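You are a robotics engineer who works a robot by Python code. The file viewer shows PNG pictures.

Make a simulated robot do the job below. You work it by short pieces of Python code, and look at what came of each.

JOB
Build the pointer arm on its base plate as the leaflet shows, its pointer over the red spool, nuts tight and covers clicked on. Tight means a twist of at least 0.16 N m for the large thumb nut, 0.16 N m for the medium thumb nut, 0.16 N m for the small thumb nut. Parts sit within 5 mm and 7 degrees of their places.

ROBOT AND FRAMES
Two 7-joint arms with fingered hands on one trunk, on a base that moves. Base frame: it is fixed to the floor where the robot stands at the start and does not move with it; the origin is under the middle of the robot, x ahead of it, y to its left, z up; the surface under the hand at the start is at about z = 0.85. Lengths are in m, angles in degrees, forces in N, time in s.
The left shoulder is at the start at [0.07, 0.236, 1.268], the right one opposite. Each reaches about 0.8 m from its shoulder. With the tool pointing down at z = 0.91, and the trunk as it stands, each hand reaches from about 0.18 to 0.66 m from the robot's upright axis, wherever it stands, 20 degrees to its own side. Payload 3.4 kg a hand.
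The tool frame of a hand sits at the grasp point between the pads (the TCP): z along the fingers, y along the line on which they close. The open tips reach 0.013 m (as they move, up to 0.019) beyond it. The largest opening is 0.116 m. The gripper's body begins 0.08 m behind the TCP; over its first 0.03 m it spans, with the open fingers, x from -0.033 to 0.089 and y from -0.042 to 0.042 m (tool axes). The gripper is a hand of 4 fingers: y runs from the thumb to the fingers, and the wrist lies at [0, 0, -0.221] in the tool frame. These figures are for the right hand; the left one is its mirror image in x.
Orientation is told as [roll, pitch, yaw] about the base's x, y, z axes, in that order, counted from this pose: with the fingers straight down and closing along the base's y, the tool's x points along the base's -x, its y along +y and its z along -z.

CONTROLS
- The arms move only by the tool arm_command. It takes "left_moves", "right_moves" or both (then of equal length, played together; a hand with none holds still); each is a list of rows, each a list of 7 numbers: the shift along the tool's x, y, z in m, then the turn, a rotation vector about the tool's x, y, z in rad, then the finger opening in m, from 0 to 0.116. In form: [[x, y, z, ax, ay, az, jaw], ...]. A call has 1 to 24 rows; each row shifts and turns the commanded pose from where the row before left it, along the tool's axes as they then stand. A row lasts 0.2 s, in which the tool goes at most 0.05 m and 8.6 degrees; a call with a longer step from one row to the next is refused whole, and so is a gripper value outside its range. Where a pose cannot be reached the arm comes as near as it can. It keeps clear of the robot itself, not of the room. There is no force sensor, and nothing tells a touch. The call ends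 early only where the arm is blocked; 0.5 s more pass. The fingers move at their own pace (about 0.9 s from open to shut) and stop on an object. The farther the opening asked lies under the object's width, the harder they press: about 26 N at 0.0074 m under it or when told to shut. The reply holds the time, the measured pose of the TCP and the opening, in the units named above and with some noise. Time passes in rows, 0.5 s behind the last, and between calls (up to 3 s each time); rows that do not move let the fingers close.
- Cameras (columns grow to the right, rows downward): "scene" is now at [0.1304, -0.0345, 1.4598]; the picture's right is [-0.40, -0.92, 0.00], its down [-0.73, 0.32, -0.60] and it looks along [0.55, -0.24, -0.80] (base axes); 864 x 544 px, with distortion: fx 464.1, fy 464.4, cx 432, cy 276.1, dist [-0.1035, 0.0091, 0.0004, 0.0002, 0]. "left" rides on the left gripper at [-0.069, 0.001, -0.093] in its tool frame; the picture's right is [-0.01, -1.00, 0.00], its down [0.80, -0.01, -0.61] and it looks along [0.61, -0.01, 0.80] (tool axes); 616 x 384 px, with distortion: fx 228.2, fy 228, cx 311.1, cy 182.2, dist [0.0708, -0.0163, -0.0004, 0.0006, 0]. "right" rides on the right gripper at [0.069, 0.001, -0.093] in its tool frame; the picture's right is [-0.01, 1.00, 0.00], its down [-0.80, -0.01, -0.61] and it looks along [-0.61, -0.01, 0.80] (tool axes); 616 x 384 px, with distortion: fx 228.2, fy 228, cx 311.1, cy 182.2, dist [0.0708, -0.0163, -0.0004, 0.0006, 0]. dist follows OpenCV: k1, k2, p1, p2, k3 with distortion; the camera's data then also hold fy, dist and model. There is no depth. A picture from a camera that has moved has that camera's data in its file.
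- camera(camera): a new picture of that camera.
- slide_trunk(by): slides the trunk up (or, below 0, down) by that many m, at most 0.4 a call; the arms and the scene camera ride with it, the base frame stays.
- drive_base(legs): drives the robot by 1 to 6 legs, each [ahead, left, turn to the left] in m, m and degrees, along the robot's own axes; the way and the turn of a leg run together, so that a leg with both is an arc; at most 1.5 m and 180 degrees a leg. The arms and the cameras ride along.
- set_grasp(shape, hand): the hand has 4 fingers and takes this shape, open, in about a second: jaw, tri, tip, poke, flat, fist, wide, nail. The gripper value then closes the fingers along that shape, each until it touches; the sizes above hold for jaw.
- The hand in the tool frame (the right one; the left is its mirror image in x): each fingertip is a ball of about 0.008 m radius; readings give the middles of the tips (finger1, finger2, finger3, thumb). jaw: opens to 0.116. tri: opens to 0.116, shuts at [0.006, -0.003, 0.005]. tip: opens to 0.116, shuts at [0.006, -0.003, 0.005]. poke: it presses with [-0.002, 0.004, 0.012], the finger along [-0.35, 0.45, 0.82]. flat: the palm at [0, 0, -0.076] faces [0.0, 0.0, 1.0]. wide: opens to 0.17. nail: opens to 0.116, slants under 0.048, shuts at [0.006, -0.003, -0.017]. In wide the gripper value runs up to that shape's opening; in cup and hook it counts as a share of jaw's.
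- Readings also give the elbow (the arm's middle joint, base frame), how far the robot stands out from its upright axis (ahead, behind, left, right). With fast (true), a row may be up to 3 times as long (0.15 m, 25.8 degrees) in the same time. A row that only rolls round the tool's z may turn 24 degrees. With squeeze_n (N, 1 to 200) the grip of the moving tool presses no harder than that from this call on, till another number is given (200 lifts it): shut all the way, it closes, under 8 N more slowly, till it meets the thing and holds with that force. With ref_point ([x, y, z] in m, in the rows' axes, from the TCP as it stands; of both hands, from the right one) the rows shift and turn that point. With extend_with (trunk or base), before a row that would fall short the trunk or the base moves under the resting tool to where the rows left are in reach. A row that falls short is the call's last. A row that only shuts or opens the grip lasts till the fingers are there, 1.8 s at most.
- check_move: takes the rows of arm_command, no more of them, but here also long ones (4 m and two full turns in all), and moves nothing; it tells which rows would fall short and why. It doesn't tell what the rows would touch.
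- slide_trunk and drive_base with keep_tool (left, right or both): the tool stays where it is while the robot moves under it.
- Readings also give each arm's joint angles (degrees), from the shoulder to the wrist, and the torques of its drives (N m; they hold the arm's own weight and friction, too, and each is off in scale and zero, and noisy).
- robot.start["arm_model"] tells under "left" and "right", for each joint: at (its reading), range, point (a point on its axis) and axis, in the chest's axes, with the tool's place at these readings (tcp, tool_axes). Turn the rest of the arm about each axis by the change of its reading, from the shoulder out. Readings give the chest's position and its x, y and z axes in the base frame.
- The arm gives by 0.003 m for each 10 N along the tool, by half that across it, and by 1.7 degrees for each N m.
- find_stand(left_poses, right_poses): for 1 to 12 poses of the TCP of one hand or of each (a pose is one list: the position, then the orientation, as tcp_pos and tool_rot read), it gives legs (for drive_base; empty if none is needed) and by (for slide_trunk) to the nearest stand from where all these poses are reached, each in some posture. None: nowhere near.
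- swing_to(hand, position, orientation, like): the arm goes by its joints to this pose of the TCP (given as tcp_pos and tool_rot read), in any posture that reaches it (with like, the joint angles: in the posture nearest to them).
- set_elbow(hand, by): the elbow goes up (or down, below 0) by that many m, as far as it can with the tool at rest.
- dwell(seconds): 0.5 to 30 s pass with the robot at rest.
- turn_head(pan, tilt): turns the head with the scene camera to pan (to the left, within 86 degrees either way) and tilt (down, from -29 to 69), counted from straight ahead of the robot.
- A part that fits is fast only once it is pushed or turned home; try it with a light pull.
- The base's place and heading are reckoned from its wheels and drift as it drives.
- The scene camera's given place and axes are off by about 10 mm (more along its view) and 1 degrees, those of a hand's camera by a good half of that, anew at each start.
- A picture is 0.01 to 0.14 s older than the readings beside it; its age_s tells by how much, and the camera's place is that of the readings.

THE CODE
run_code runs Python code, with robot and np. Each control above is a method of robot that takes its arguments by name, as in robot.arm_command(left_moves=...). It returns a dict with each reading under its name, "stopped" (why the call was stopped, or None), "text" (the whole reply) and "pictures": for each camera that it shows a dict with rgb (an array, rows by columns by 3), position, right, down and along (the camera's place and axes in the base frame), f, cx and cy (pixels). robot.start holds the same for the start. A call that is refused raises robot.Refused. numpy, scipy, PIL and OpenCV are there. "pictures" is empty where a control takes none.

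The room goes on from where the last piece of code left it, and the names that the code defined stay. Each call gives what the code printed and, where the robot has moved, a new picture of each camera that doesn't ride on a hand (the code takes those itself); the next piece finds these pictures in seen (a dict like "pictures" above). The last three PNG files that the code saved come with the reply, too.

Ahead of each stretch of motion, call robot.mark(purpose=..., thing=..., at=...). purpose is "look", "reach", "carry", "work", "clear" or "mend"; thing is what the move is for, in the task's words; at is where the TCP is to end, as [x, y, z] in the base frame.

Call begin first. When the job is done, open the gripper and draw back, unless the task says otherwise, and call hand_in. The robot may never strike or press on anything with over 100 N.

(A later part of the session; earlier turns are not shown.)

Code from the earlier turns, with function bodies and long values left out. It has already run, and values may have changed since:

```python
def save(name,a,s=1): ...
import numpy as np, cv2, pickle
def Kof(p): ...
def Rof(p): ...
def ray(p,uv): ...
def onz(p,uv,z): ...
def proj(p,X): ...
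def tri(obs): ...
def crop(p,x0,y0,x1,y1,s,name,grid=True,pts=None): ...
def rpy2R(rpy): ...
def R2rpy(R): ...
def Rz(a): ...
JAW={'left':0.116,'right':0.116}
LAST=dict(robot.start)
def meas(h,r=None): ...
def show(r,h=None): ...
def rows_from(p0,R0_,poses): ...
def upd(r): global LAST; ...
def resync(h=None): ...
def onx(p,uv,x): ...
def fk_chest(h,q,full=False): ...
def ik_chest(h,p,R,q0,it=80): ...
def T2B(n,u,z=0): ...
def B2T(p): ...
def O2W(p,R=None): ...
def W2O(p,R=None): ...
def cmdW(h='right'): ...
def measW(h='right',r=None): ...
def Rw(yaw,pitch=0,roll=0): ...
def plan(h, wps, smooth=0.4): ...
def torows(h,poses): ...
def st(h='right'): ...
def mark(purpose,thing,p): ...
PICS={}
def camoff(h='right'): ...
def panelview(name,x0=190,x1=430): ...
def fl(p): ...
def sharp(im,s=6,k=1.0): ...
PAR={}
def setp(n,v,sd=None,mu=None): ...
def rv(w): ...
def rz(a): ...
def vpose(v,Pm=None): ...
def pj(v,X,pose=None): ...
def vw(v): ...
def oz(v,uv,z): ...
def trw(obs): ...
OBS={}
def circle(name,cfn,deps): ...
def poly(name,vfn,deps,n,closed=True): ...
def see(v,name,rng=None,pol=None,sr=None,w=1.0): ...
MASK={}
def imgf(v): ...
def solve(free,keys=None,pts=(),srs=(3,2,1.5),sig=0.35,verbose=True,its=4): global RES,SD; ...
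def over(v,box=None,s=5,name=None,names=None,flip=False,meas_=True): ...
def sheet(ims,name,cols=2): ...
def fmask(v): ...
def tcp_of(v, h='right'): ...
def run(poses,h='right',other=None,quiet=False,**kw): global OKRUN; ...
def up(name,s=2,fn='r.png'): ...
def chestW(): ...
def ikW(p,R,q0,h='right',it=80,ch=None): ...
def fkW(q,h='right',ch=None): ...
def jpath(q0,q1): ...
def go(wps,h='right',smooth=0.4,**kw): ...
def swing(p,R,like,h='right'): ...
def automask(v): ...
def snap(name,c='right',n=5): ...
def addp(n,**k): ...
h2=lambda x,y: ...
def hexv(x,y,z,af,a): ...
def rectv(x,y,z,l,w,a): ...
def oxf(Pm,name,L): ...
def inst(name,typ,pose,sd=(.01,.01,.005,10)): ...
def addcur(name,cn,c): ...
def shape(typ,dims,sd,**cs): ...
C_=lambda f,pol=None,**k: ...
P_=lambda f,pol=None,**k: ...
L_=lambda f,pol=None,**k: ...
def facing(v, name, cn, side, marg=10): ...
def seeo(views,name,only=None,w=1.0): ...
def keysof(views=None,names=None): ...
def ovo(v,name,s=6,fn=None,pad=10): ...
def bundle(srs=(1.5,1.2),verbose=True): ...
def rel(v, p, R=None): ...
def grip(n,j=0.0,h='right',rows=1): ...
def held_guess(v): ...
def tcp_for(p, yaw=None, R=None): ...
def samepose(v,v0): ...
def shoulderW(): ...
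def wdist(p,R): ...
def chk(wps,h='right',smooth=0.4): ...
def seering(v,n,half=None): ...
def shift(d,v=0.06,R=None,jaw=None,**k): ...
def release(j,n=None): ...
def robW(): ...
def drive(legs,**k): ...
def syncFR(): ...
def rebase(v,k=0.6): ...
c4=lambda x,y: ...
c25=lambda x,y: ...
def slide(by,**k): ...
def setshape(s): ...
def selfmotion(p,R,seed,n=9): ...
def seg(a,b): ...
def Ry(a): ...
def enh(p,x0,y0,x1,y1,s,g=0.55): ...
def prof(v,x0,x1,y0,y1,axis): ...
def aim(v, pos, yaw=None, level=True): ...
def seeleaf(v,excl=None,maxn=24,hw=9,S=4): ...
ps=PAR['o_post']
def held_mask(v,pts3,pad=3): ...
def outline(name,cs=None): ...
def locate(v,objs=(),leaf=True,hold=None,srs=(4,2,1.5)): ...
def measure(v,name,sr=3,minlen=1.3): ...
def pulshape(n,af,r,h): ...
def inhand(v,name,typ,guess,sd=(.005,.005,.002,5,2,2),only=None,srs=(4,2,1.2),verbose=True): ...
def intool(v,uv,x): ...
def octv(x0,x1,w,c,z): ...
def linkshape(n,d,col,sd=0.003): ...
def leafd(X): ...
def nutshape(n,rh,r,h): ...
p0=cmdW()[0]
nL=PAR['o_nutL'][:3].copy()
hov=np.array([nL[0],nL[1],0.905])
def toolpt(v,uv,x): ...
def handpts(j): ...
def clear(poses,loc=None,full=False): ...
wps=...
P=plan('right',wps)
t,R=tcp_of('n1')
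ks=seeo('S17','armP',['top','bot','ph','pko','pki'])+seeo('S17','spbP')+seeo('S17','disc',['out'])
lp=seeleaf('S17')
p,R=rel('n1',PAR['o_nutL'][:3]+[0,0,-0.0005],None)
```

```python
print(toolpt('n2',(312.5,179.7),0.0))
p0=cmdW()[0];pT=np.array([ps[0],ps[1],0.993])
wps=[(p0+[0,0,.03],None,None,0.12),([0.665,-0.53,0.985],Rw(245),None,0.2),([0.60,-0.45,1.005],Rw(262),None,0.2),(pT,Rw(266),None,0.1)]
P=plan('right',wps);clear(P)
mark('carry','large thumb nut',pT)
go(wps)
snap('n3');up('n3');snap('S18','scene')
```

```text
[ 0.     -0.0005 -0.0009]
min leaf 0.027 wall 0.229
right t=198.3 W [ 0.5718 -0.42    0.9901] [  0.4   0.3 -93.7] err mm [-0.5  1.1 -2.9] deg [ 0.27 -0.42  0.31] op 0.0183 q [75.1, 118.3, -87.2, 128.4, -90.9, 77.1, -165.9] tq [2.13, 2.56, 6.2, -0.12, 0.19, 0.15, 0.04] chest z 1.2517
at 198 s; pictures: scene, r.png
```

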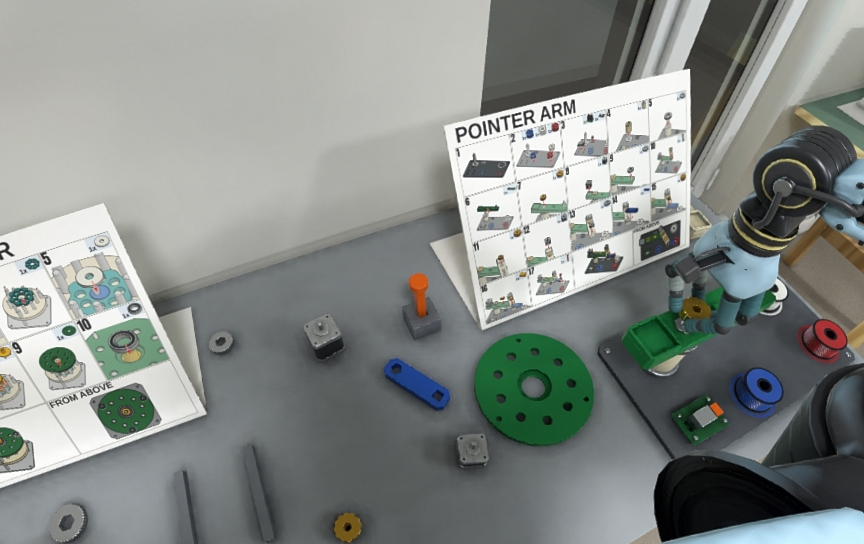

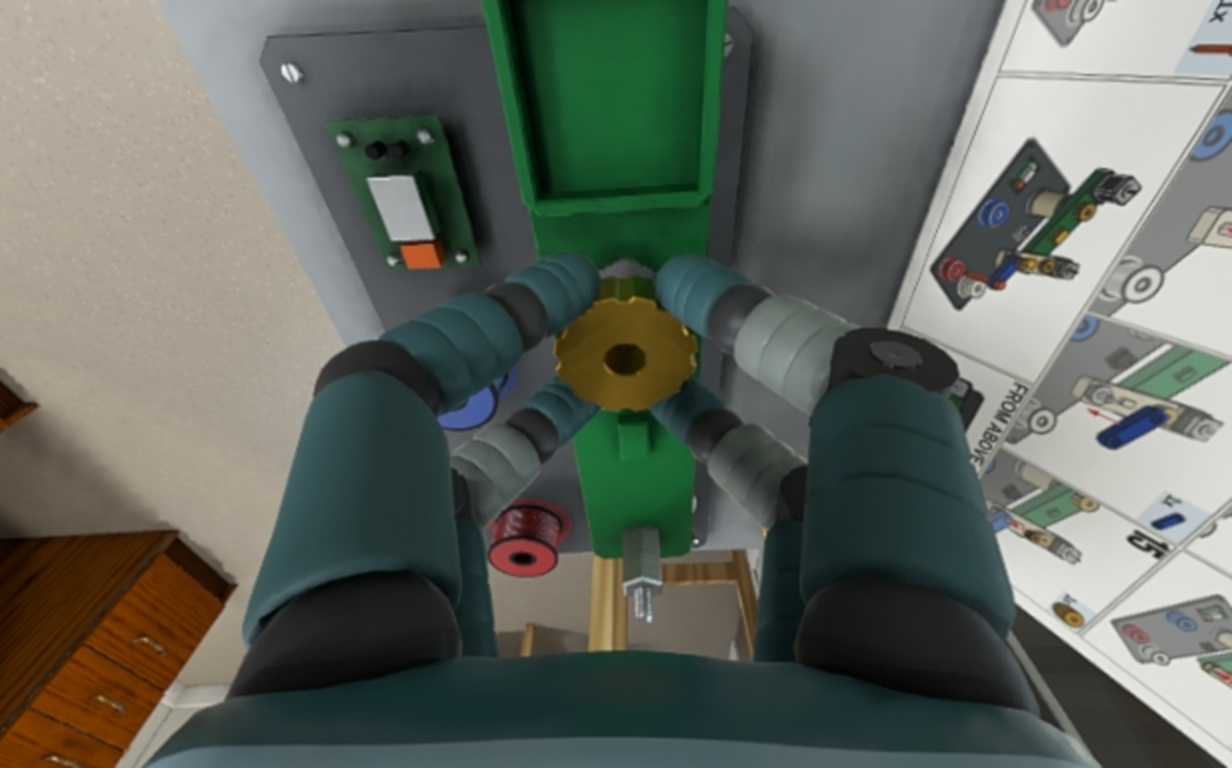

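```python
def blobc(v,uv,r=14,dark=True):
    g=cv2.cvtColor(PICS[v]['rgb'],cv2.COLOR_RGB2GRAY).astype(np.float32);x,y=int(uv[0]),int(uv[1]);S=6
    a=cv2.resize(g[y-r:y+r+1,x-r:x+r+1],None,fx=S,fy=S,interpolation=cv2.INTER_CUBIC)
    c=a[r*S-6:r*S+12,r*S-6:r*S+12].mean();b=np.median(np.r_[a[0],a[-1],a[:,0],a[:,-1]]);m=(a<(c+b)/2) if dark else (a>(c+b)/2)
    n,l=cv2.connectedComponents(m.astype(np.uint8));m=(l==l[r*S+3,r*S+3]).astype(np.uint8)
    cs=cv2.findContours(m,cv2.RETR_EXTERNAL,cv2.CHAIN_APPROX_NONE)[0];e=cv2.fitEllipse(max(cs,key=len))
    return (np.array(e[0])+.5)/S-.5+[x-r,y-r],np.array(e[1])/S
for v in ['n2','n3']:
    c,ax=blobc(v,(312,179));print(v,c,ax,toolpt(v,c,0.0))
locate('n3',['sprP',('pcbP',['out','sink'])])
t,R=tcp_of('n3');print(t,R2rpy(R),cmdW()[0])
ks=seeo('n3','armP',['pko','pki','ph'])+seeo('S17','armP',['top','bot','ph','pko','pki'])
solve(['o_armP'],keys=ks,srs=(3,2))
sheet([ovo('n3','armP',3),ovo('n3','pcbP',5),crop(PICS['S18'],660,270,740,350,8,None,pts=pj('S18',[[ps[0],ps[1],0.968],t+[0,0,0.0009]]))],'o.png',3)
```

```text
n2 [312.41   179.5345] [16.2932 21.341 ] [ 0.     -0.0006 -0.0008]
n3 [312.149  179.1482] [15.4241 19.8439] [ 0.     -0.0007 -0.0004]
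n3 leaf pts 19 corr [ 2.1 -0.4  0.3 -1.4 -0.4 -0.3] sd [0.23 0.14 0.12 0.59 0.62 0.43] res {'sprP.lab': 0.42, 'sprP.hub': 0.39, 'pcbP.out': 0.38, 'pcbP.sink': 0.19, 'pt': 0.15}
[ 0.5728 -0.42    0.9907] [  0.3795   0.2629 -93.645 ] [ 0.5723 -0.4211  0.993 ]
med|r| {'S17': 0.24, 'n3': 0.23}
o_armP [  0.5719  -0.4209   0.9562 -90.3269   1.333   -0.4907] sd [0.     0.0001 0.0001 0.0358 0.0456 0.2139]
at 198 s; pictures: o.png
```

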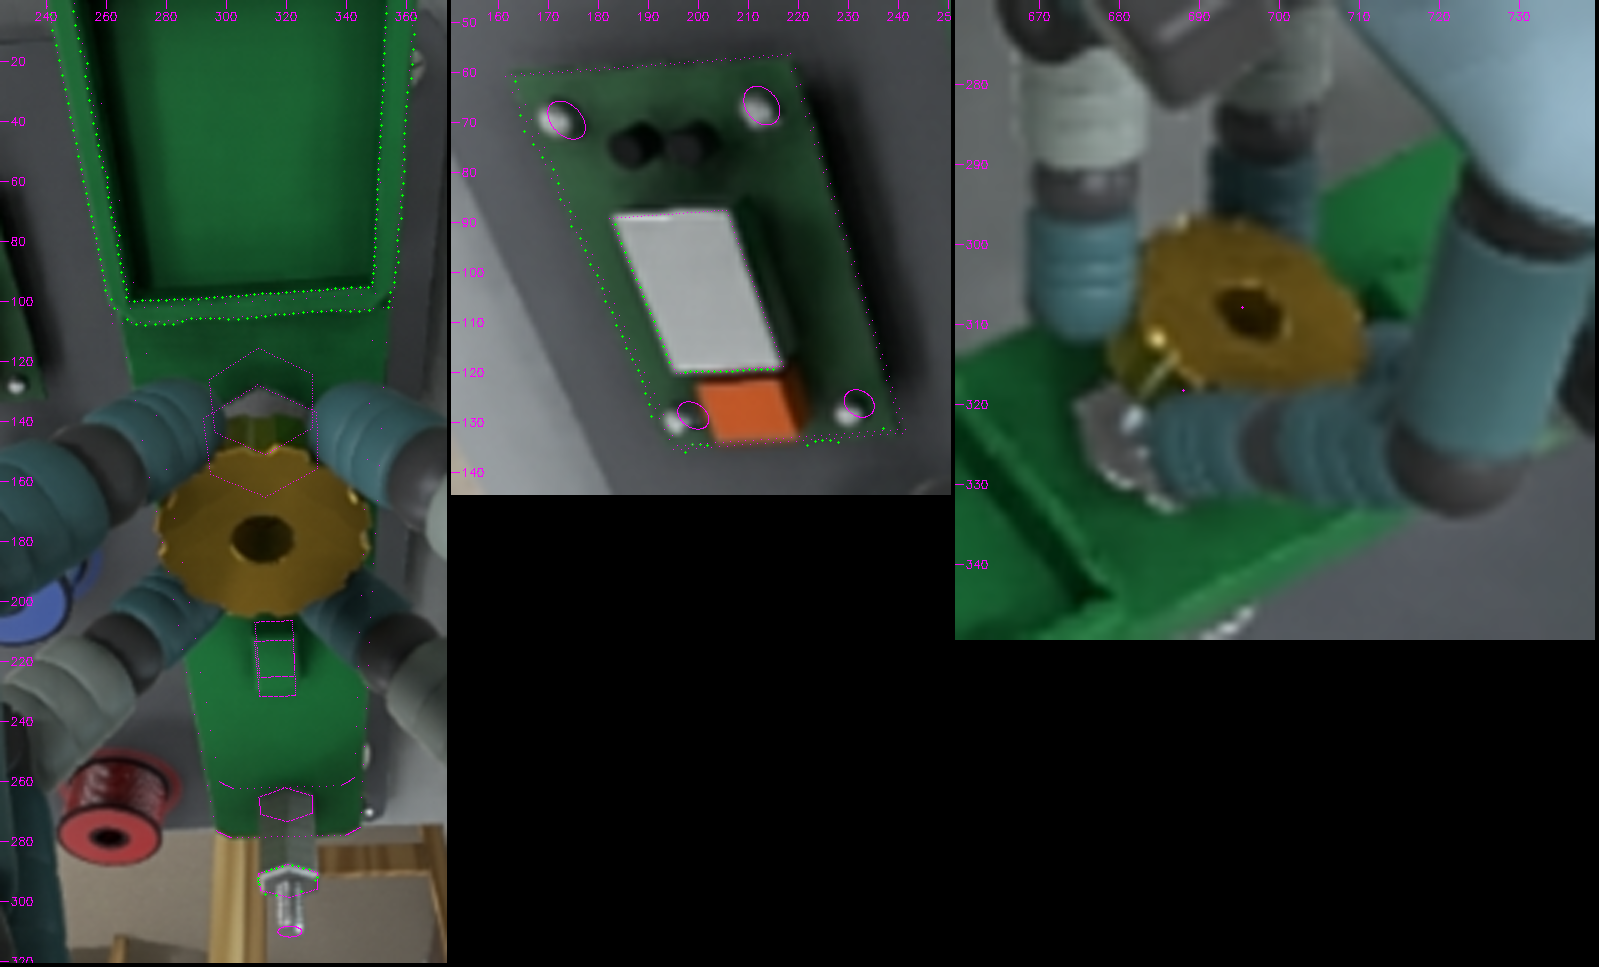

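```python
def scn(v,objs=(('disc',['out']),)):
    snap(v,'scene');ks=[]
    for o in objs:ks+=seeo(v,*o) if isinstance(o,tuple) else seeo(v,o)
    lp=seeleaf(v);solve(['v_'+v],keys=ks,pts=lp,verbose=False)
def tq(n=8):
    a=np.array([robot.camera(camera='right')['right_joint torques'] for i in range(n)]);return a.mean(0).round(3)
scn('S18');c,ax=blobc('S18',(696,308),8);print('nut from scene',oz('S18',c,0.9913),trw([('S18',c),('n3',blobc('n3',(312,179))[0])]))
print(tq())
```

```text
nut from scene [ 0.5721 -0.4199  0.9913] (array([ 0.5721, -0.4198,  0.9914]), [array([-0.,  0.]), array([-0.,  0.])])
Traceback (most recent call last):
  File "code106", line 8, in <module>
    print(tq())
          ~~^^
  File "code106", line 6, in tq
    a=np.array([robot.camera(camera='right')['right_joint torques'] for i in range(n)]);return a.mean(0).round(3)
                ~~~~~~~~~~~~~~~~~~~~~~~~~~~~^^^^^^^^^^^^^^^^^^^^^^^
KeyError: 'right_joint torques'
at 198 s; pictures: none, as the robot has not moved
```

```python
r=robot.camera(camera='right'); print(list(r))
pc=cmdW()[0];d=np.array([0.0001,-0.0011,0])
go([(pc+d+[0,0,-0.005],None,None,0.03),(pc+d+[0,0,-0.012],None,None,0.02)],smooth=0.2)
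def nutlook(v,lm=('sprP',('pcbP',['out','sink'])),uv=(312,179)):
    snap(v);locate(v,lm);c,ax=blobc(v,uv);t,R=tcp_of(v);l=toolpt(v,c,0.0);print('tcp',t,R2rpy(R).round(1),'hole px',c.round(2),'tool',(l*1000).round(2),'nut top',t+R@l)
nutlook('n4');scn('S19')
sheet([crop(PICS['n4'],250,110,375,230,5,None),crop(PICS['S19'],660,270,740,350,8,None)],'o.png')
```

```text
['stopped', 'text', 'taken', 'pictures']
right t=199.7 W [ 0.5727 -0.4217  0.9785] [  0.3   0.2 -93.7] err mm [ 0.3  0.5 -2.5] deg [ 0.18 -0.31  0.31] op 0.018 q [76.7, 117.4, -90.9, 127.6, -92.8, 75.7, -165.8] tq [1.52, 1.85, 5.96, -0.21, 0.14, 0.08, 0.08] chest z 1.253
n4 leaf pts 24 corr [ 1.9 -1.6  0.5 -1.9  0.   0.3] sd [0.21 0.12 0.1  0.52 0.57 0.39] res {'sprP.lab': 0.4, 'sprP.hub': 0.42, 'pcbP.out': 0.26, 'pcbP.sink': 0.18, 'pt': 0.13}
tcp [ 0.5733 -0.4214  0.9793] [  0.3   0.3 -93.7] hole px [312.19 179.08] tool [ 0.   -0.69 -0.37] nut top [ 0.5726 -0.4214  0.9797]
at 200 s; pictures: scene, o.png
```

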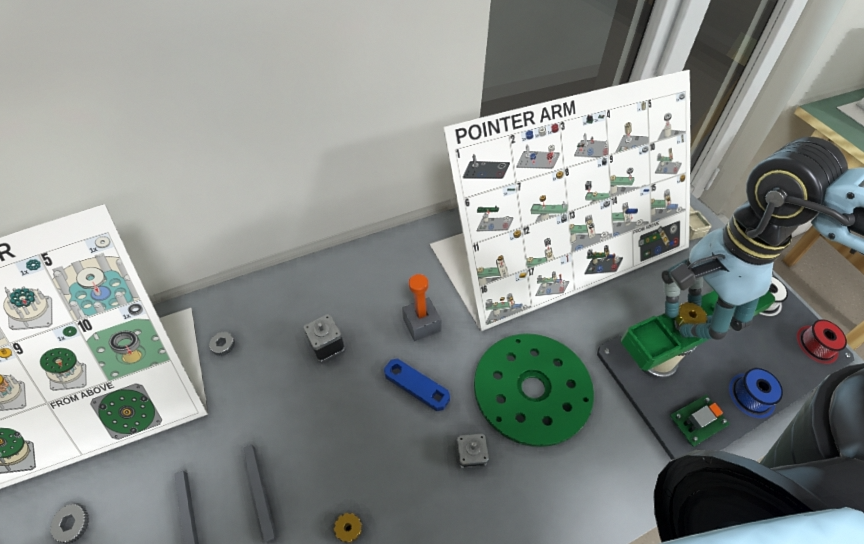

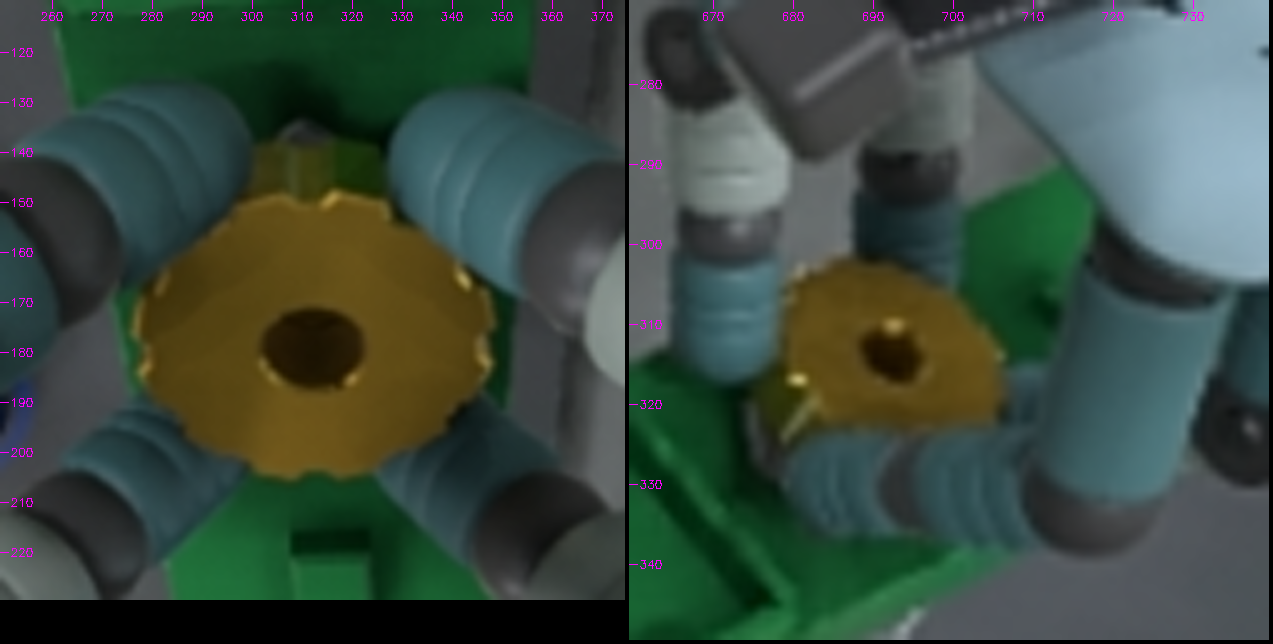

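```python
shift([-0.0002,0.0001,-0.007],0.015)
nutlook('n5');scn('S19')
sheet([crop(PICS['n5'],250,110,375,230,5,None),crop(PICS['S19'],660,270,740,350,8,None)],'o.png');print(LAST['right_fingertips'])
```

```text
right t=201.2 W [ 0.5717 -0.4228  0.976 ] [  0.5   0.  -93.8] err mm [-0.5 -0.6  2. ] deg [-0.03 -0.5   0.21] op 0.0183 q [76.2, 117.2, -91.4, 127.5, -93.4, 74.8, -165.6] tq [0.09, 1.23, 3.42, 0.39, 0.47, -0.04, 0.08] chest z 1.2534
n5 leaf pts 1 corr [ 2.4 -0.1 -0.6 -1.7 -1.4  2.4] sd [0.27 0.18 0.28 0.78 0.82 0.63] res {'sprP.lab': 0.38, 'sprP.hub': 0.31, 'pcbP.out': 0.27, 'pcbP.sink': 0.14}
tcp [ 0.5724 -0.4208  0.9751] [  0.6   0.  -93.6] hole px [311.79 179.81] tool [ 0.   -0.89 -1.  ] nut top [ 0.5715 -0.4207  0.9761]
[[0.0188, 0.0152, 0.0025], [-0.0184, 0.0143, 0.0043], [-0.0187, -0.015, 0.0031], [0.0194, -0.0139, 0.0033]]
at 201 s; pictures: scene, o.png
```

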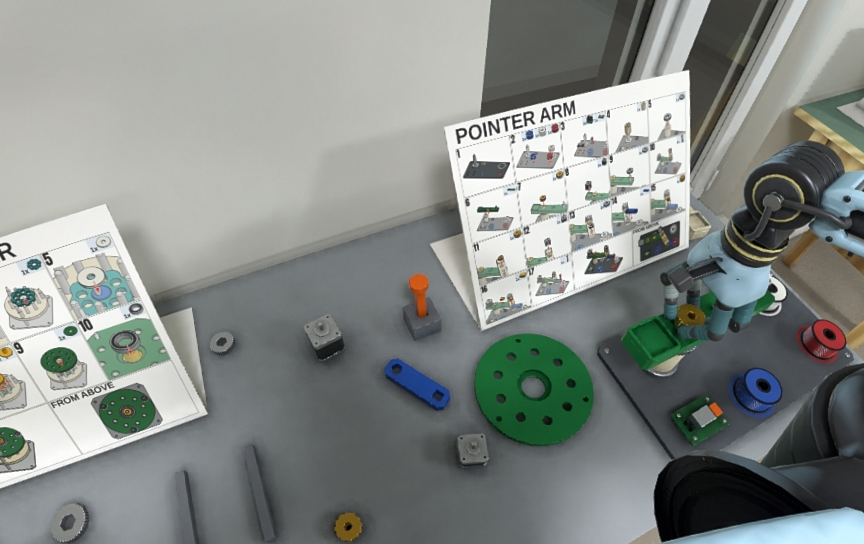

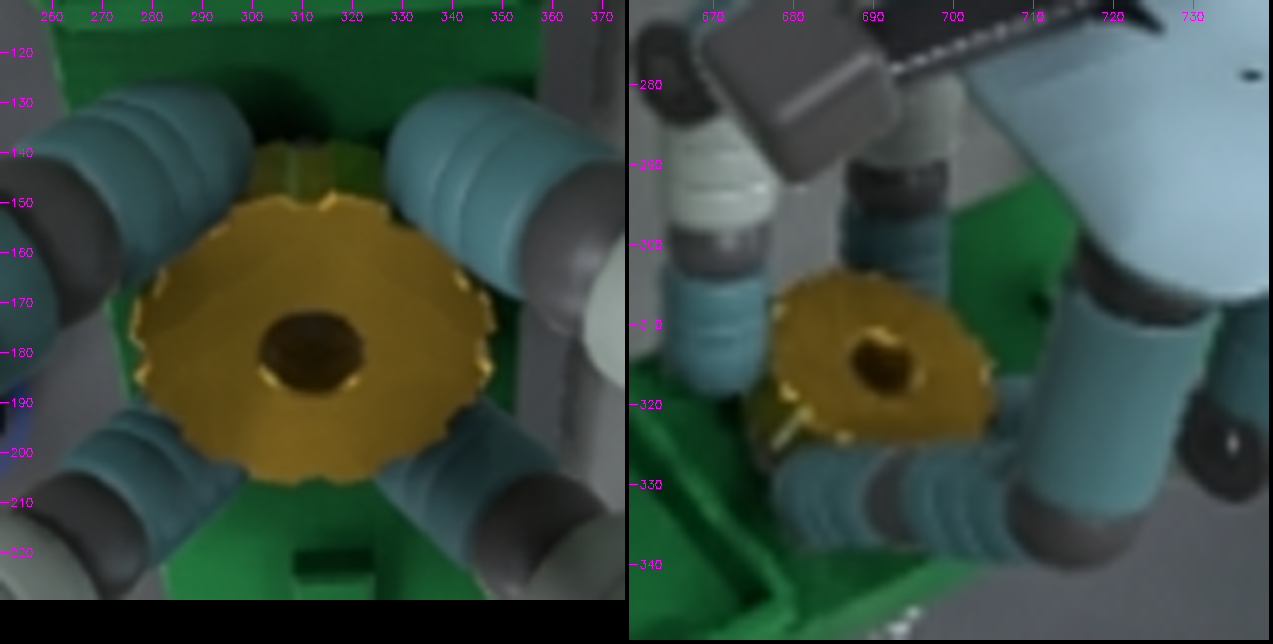

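```python
def twist(deg,dz=0.0,step=None,dxy=(0,0),**kw):
    # clockwise from above about the tool axis; pure roll rows when nothing else moves
    p0,R0=cmdW();pure=(dz==0 and dxy==(0,0));step=step or (20 if pure else 8.4)
    n=int(np.ceil(abs(deg)/step));P=[(p0+np.array([dxy[0],dxy[1],-dz])*k/n,R0@rz(deg*k/n),JAW['right']) for k in range(1,n+1)]
    return run(P,**kw)
mark('work','large thumb nut',[ps[0],ps[1],0.969])
twist(120)
nutlook('n6',lm=());scn('S19')
sheet([crop(PICS['n6'],250,110,375,230,5,None),crop(PICS['S19'],660,270,740,350,8,None)],'o.png');print(LAST['right_fingertips']);up('n6')
```

```text
right t=203.2 W [ 0.5712 -0.422   0.9745] [ -0.1   0.3 146.1] err mm [-1.   0.1  0.5] deg [-0.08 -0.3   0.11] op 0.0182 q [76.0, 117.1, -91.0, 127.5, -93.3, 75.2, -45.4] tq [0.66, 0.74, 4.64, -0.11, 0.02, -0.44, 0.16] chest z 1.2504
n6 leaf pts 4 corr [ 0.5 -0.1  0.3  0.2 -0.8 -0.5] sd [0.34 0.37 0.41 1.02 1.06 1.08] res {}
tcp [ 0.5724 -0.4213  0.9743] [ -0.1   0.4 146.2] hole px [312.21 181.43] tool [ 0.   -0.68 -2.4 ] nut top [ 0.5727 -0.4207  0.9767]
[[0.0188, 0.0152, 0.0025], [-0.0184, 0.0143, 0.0043], [-0.0187, -0.015, 0.0031], [0.0193, -0.014, 0.0046]]
at 203 s; pictures: scene, o.png, r.png
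```

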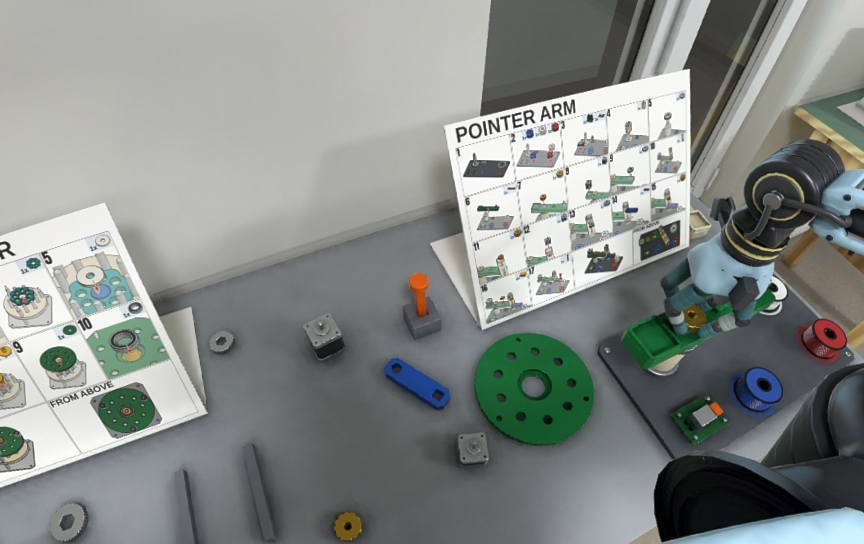

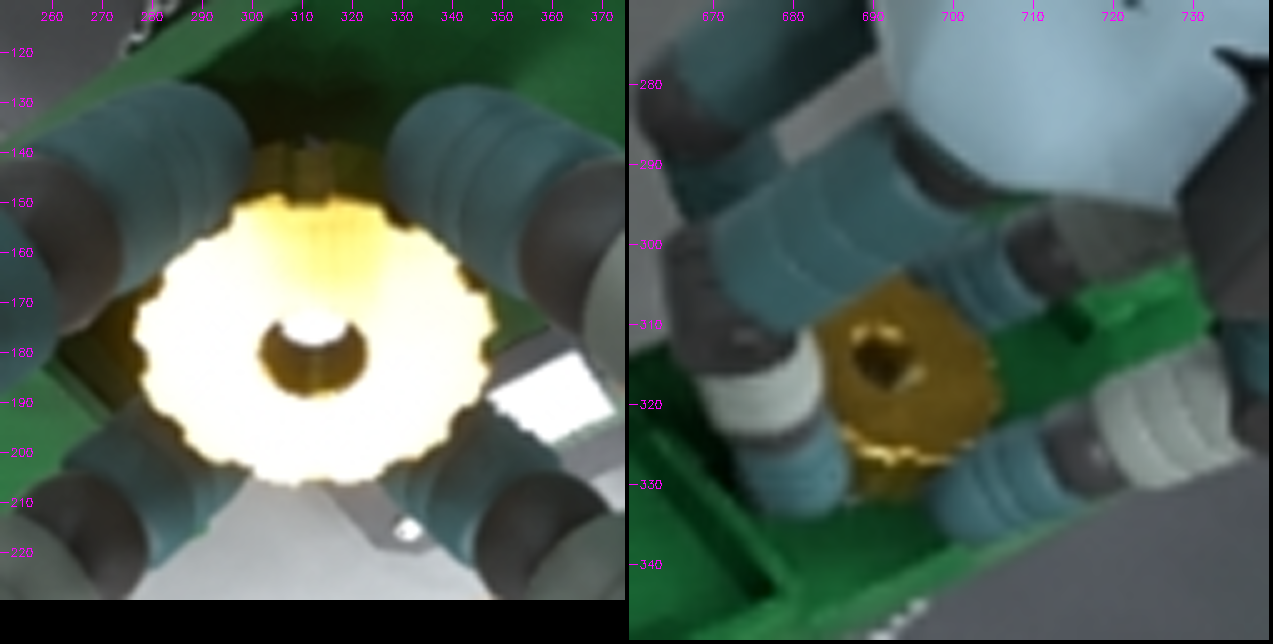

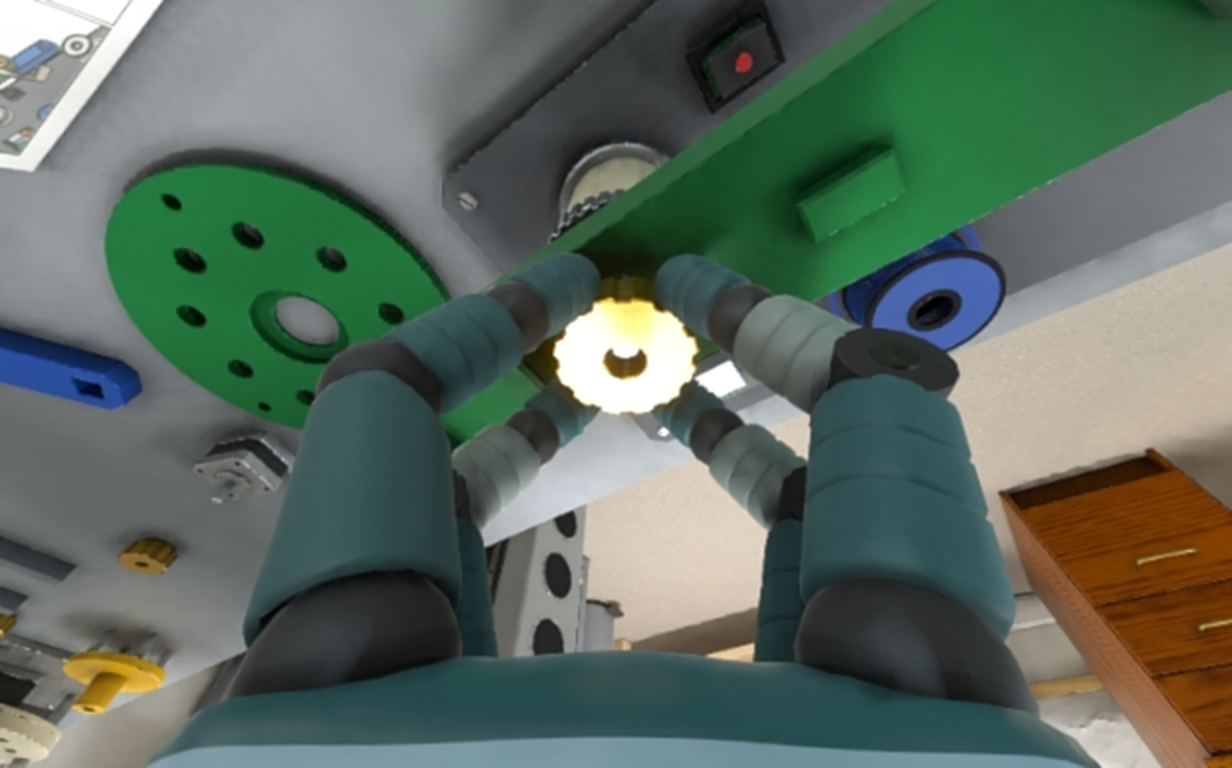

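```python
twist(208,dz=0.0015)
nutlook('n7',lm=('sprP',));scn('S19')
sheet([crop(PICS['n7'],250,110,375,230,5,None),crop(PICS['S19'],660,270,740,350,8,None)],'o.png');print(LAST['right_fingertips']);up('n7')
```

```text
right t=209.7 W [ 0.5716 -0.4207  0.9737] [  0.1   0.  -61.7] err mm [-0.6  1.4  1.2] deg [ 0.05 -0.09  0.31] op 0.0189 q [82.3, 117.0, -95.9, 127.3, -95.1, 77.6, 162.3] tq [-0.28, 0.89, 2.43, -0.25, 0.23, 0.26, 0.15] chest z 1.2503
n7 leaf pts 5 corr [ 1.4  0.2  0.8  0.1 -2.5  1.2] sd [0.37 0.29 0.36 0.95 1.02 1.01] res {'pt': 0.14}
tcp [ 0.572  -0.4208  0.9738] [  0.2  -0.1 -61.7] hole px [312.18 180.3 ] tool [ 0.   -0.69 -1.43] nut top [ 0.5714 -0.4212  0.9752]
[[0.0188, 0.0152, 0.0025], [-0.0184, 0.0143, 0.0043], [-0.0187, -0.015, 0.0031], [0.0189, -0.0142, 0.0031]]
at 210 s; pictures: scene, o.png, r.png
```

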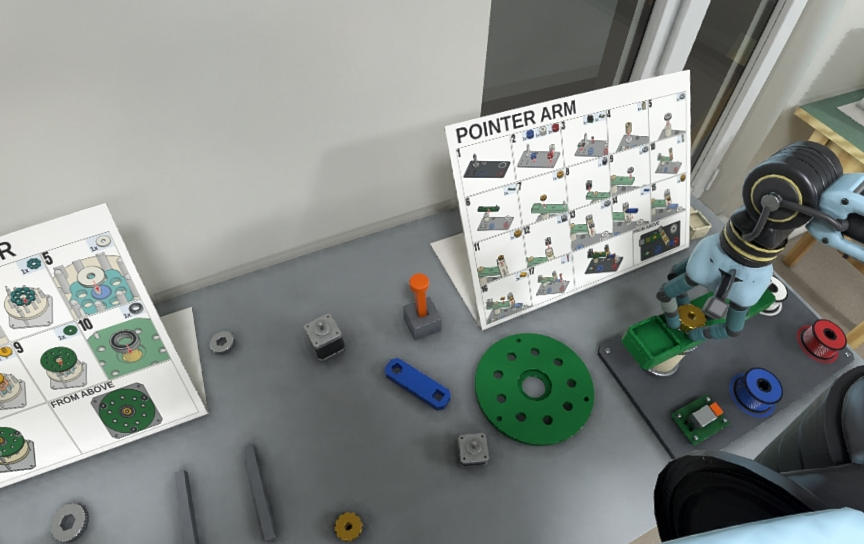

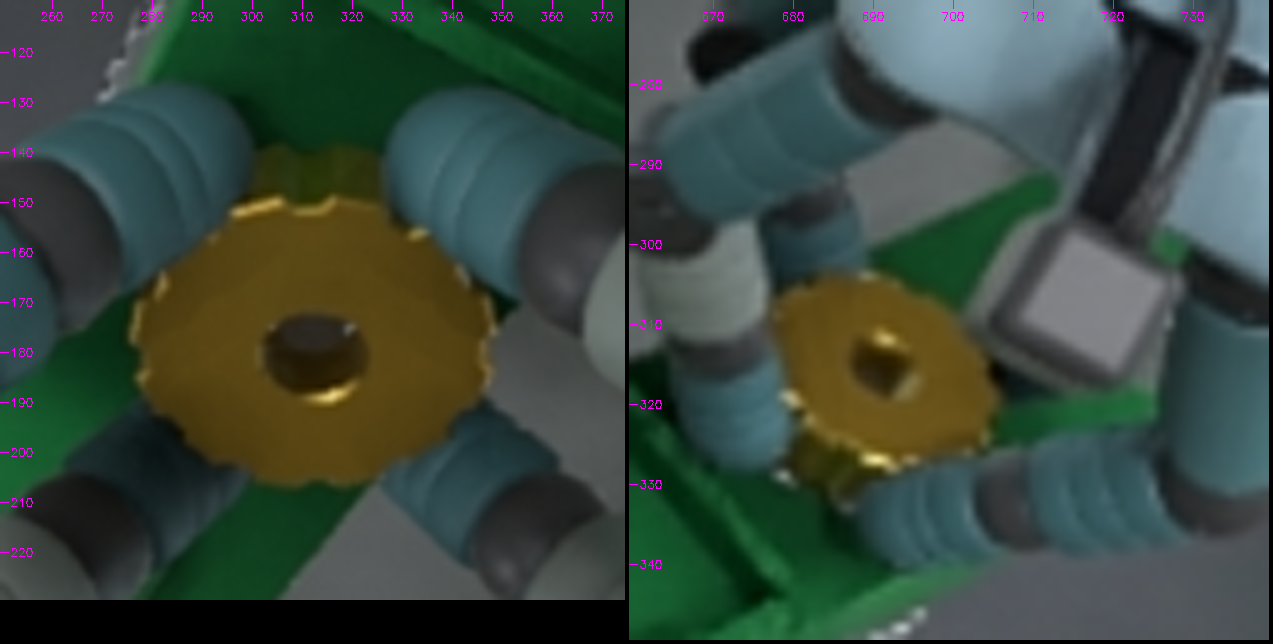

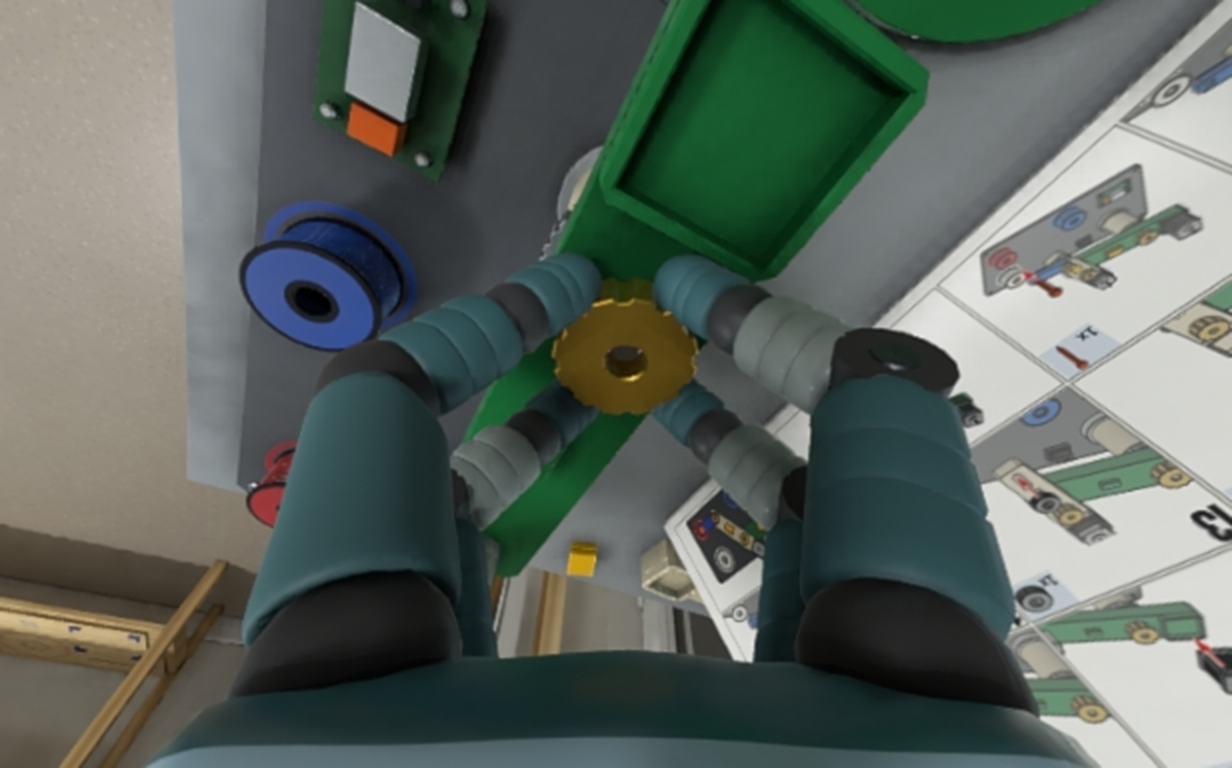

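```python
locate('n7',['spbP',('pcbP',['out','sink'])]);locate('n6',['spbP',('disc',['out'])])
t,R=tcp_of('n7');print(t, t+R@toolpt('n7',(312.2,180.4),0));t,R=tcp_of('n6');print(t,t+R@toolpt('n6',(312.2,180.3),0))
o0=PAR['o_nutL'].copy()
ks=seeo(['w8','w6','b3','b4','r5','n1','s7'],'nutL',['hole','out','outn','foot'])
PAR['d_nutL'][2]=0.0145
solve(['d_nutL'],keys=ks,srs=(2,1.5))
ks=seeo(['n3','n7'],'armP',['pko','pki'])+seeo('n6','armP',['rib','ribb'])+seeo('n3','armP',['ph'])+seeo('S17','armP',['top','bot','ph','pko','pki'])
d0=PAR['d_arm'].copy()
solve(['o_armP'],keys=ks,srs=(3,2))
print(oxf(PAR,'armP',np.array([[-.031,0,PAR['d_arm'][13]]])))
sheet([ovo('w8','nutL',6),ovo('b3','nutL',10),ovo('n7','armP',2),ovo('n6','armP',2)],'o.png',2)
```

```text
n7 leaf pts 22 corr [ 2.1 -0.   0.3  0.3 -2.   1.5] sd [0.2  0.12 0.09 0.56 0.6  0.32] res {'spbP.lab': 0.08, 'spbP.hub': 0.17, 'pcbP.out': 0.37, 'pcbP.sink': 0.26, 'pt': 0.18}
n6 leaf pts 4 corr [ 0.1 -0.3  0.9 -0.6 -0.3 -1. ] sd [0.29 0.2  0.11 0.67 0.91 0.41] res {'spbP.lab': 0.07, 'spbP.hub': 0.09, 'disc.out': 0.04}
[ 0.5727 -0.4209  0.9732] [ 0.5721 -0.4212  0.9748]
[ 0.572  -0.4215  0.9749] [ 0.5724 -0.4209  0.9763]
med|r| {'b3': 0.39, 'b4': 0.84, 'n1': 0.42, 'r5': 0.72, 's7': 0.54, 'w6': 0.63, 'w8': 0.47}
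d_nutL [0.0054 0.0184 0.014 ] sd [0.     0.     0.0001]
med|r| {'S17': 0.25, 'n3': 0.42, 'n6': 0.92, 'n7': 0.41}
o_armP [  0.5721  -0.4209   0.9559 -90.0194   1.4089  -0.4285] sd [0.     0.     0.0001 0.0298 0.0388 0.1885]
[[ 0.5721 -0.3901  0.9634]]
at 210 s; pictures: o.png
```

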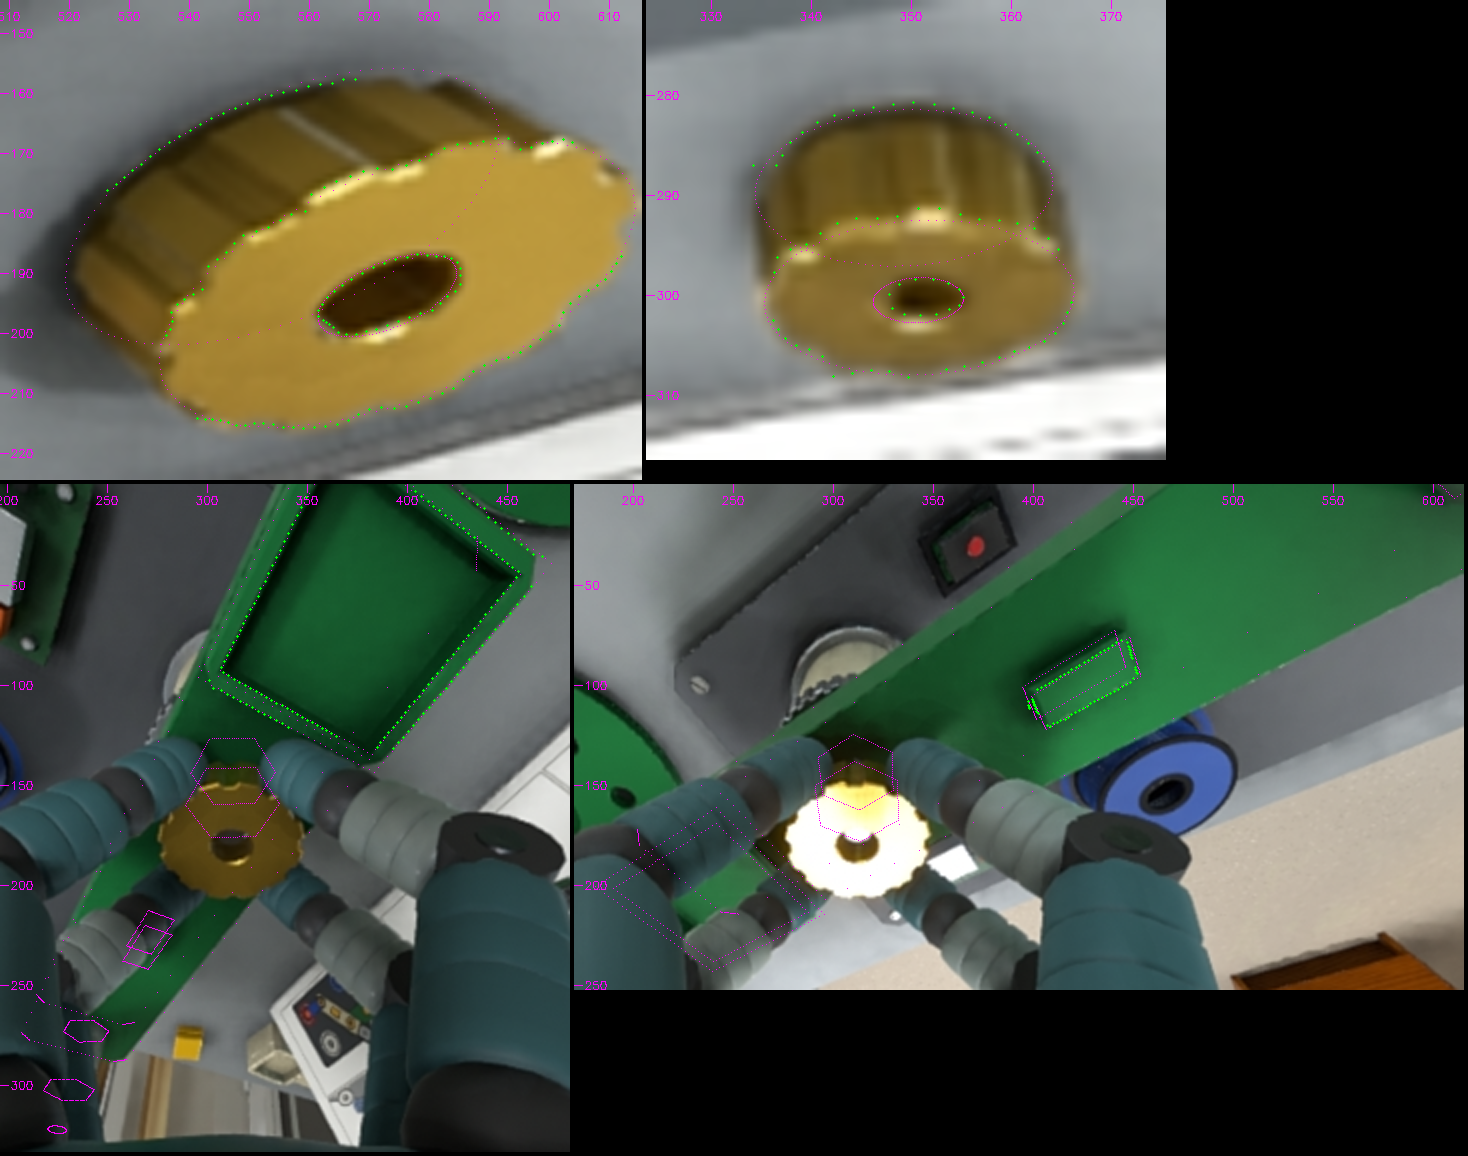

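```python
def recock(deg,ztop,zgrip,jo,dxy=(0,0),n=12):
    p0,R0=cmdW();xy=p0[:2]+dxy;P=[(np.r_[p0[:2],min(p0[2]+0.002,ztop)],R0,jo),(np.r_[xy,ztop],R0,jo)]
    k=int(np.ceil((deg-8)/23.8));P+=[(np.r_[xy,ztop],R0@rz(-(deg-8)*i/k),jo) for i in range(1,k+1)]
    P+=[(np.r_[xy,zgrip],R0@rz(-deg),jo)]
    run(P)
    if OKRUN:grip(n)
recock(330,0.981,0.976,0.030,dxy=(-0.0005,0.0002))
nutlook('n8',lm=('sprP',('pcbP',['out','sink'])))
```

```text
right t=213.8 W [ 0.5707 -0.4215  0.9718] [  0.    0.4 -91.9] err mm [-1.   0.4 -4.2] deg [ 0.4  -0.01  0.11] op 0.0307 q [75.9, 116.7, -91.5, 127.1, -93.2, 74.8, -167.3] tq [1.07, 1.69, 5.68, -0.28, 0.14, 0.08, 0.04] chest z 1.2523
right t=214.9 W [ 0.5703 -0.4215  0.9715] [  0.    0.4 -92. ] err mm [-1.4  0.5 -4.5] deg [ 0.4  -0.01  0.01] op 0.0165 q [75.8, 116.7, -91.5, 127.2, -93.2, 74.7, -167.2] tq [1.64, 1.92, 6.02, -0.14, -0.14, -0.12, 0.12] chest z 1.2523
 tips [[0.0182, 0.0152, 0.0042], [-0.0191, 0.0155, 0.005], [-0.0192, -0.0166, 0.0041], [0.0188, -0.0134, 0.0047]]
n8 leaf pts 24 corr [ 1.8 -0.7  0.3  0.1  0.9  0.9] sd [0.2  0.11 0.09 0.5  0.56 0.39] res {'sprP.lab': 0.43, 'sprP.hub': 0.4, 'pcbP.out': 0.34, 'pcbP.sink': 0.19, 'pt': 0.11}
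tcp [ 0.5733 -0.4205  0.9725] [ -0.    0.5 -92.1] hole px [311.73 182.74] tool [ 0.   -0.93 -3.52] nut top [ 0.5724 -0.4205  0.976 ]
at 215 s; pictures: scene
```

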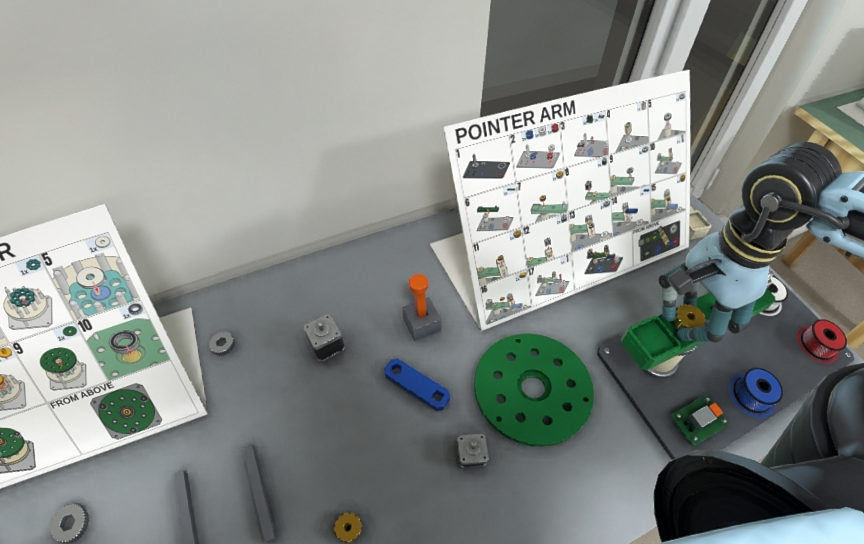

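```python
scn('S20')
def gam(im,g=0.55):return (255*(im/255.)**g).astype(np.uint8)
sheet([gam(crop(PICS[v],270,130,355,215,6,None)) for v in ['n4','n5','n6','n7','n8']]+[crop(PICS['S20'],660,280,730,345,8,None)],'o.png',3)
c,ax=blobc('S20',(691,314),8);print(c,trw([('S20',c),('n8',blobc('n8',(312,181))[0])]))
```

```text
[690.8704 316.2152] (array([ 0.5723, -0.4221,  0.974 ]), [array([-0.,  0.]), array([-0. ,  0.1])])
at 215 s; pictures: o.png
```

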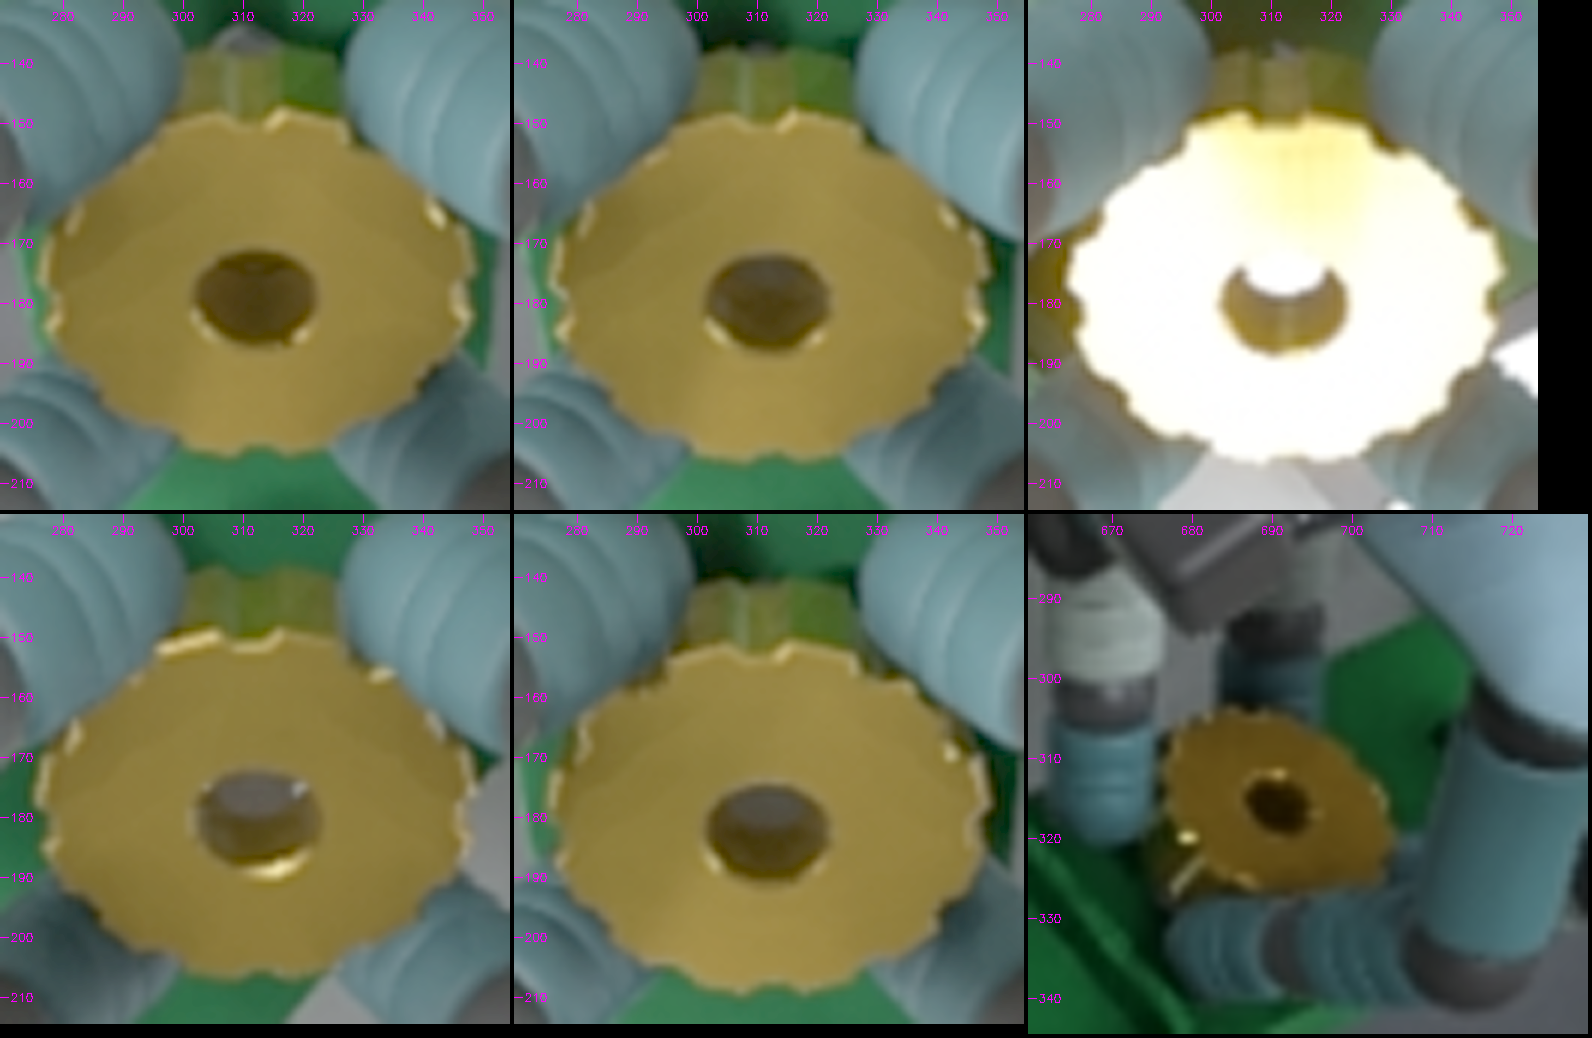

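```python
twist(165,step=21);snap('n9')
twist(165,step=21)
nutlook('n10',lm=('spbP',('pcbP',['out','sink'])));print(LAST['right_fingertips'])
sheet([gam(crop(PICS[v],270,130,355,215,6,None)) for v in ['n8','n9','n10']],'o.png',3)
```

```text
right t=217.2 W [ 0.5703 -0.421   0.9713] [  0.   -0.2 103.5] err mm [-1.4  1.  -4.7] deg [0.19 0.05 0.51] op 0.0169 q [78.9, 117.0, -93.4, 127.4, -94.0, 76.3, -2.7] tq [3.31, 0.73, 7.19, 0.28, 0.19, -0.38, 0.12] chest z 1.2492
right t=219.4 W [ 0.5714 -0.4204  0.9713] [  0.    0.  -61.6] err mm [-0.4  1.5 -4.7] deg [0.   0.   0.41] op 0.016 q [82.5, 117.1, -96.2, 127.6, -95.3, 77.6, 162.6] tq [2.82, 1.24, 8.16, -0.26, -0.33, -0.13, 0.17] chest z 1.2504
n10 leaf pts 23 corr [ 0.9 -0.3  1.   0.2 -0.8  0.1] sd [0.2  0.12 0.09 0.57 0.62 0.32] res {'spbP.lab': 0.06, 'spbP.hub': 0.1, 'pcbP.out': 0.24, 'pcbP.sink': 0.25, 'pt': 0.14}
tcp [ 0.5725 -0.4206  0.9709] [  0.1   0.1 -61.6] hole px [311.29 182.07] tool [ 0.   -1.15 -2.95] nut top [ 0.5714 -0.4211  0.9738]
[[0.0187, 0.0138, 0.0032], [-0.0191, 0.0151, 0.0043], [-0.0196, -0.0162, 0.0034], [0.0185, -0.0126, 0.0047]]
at 219 s; pictures: scene, o.png
```

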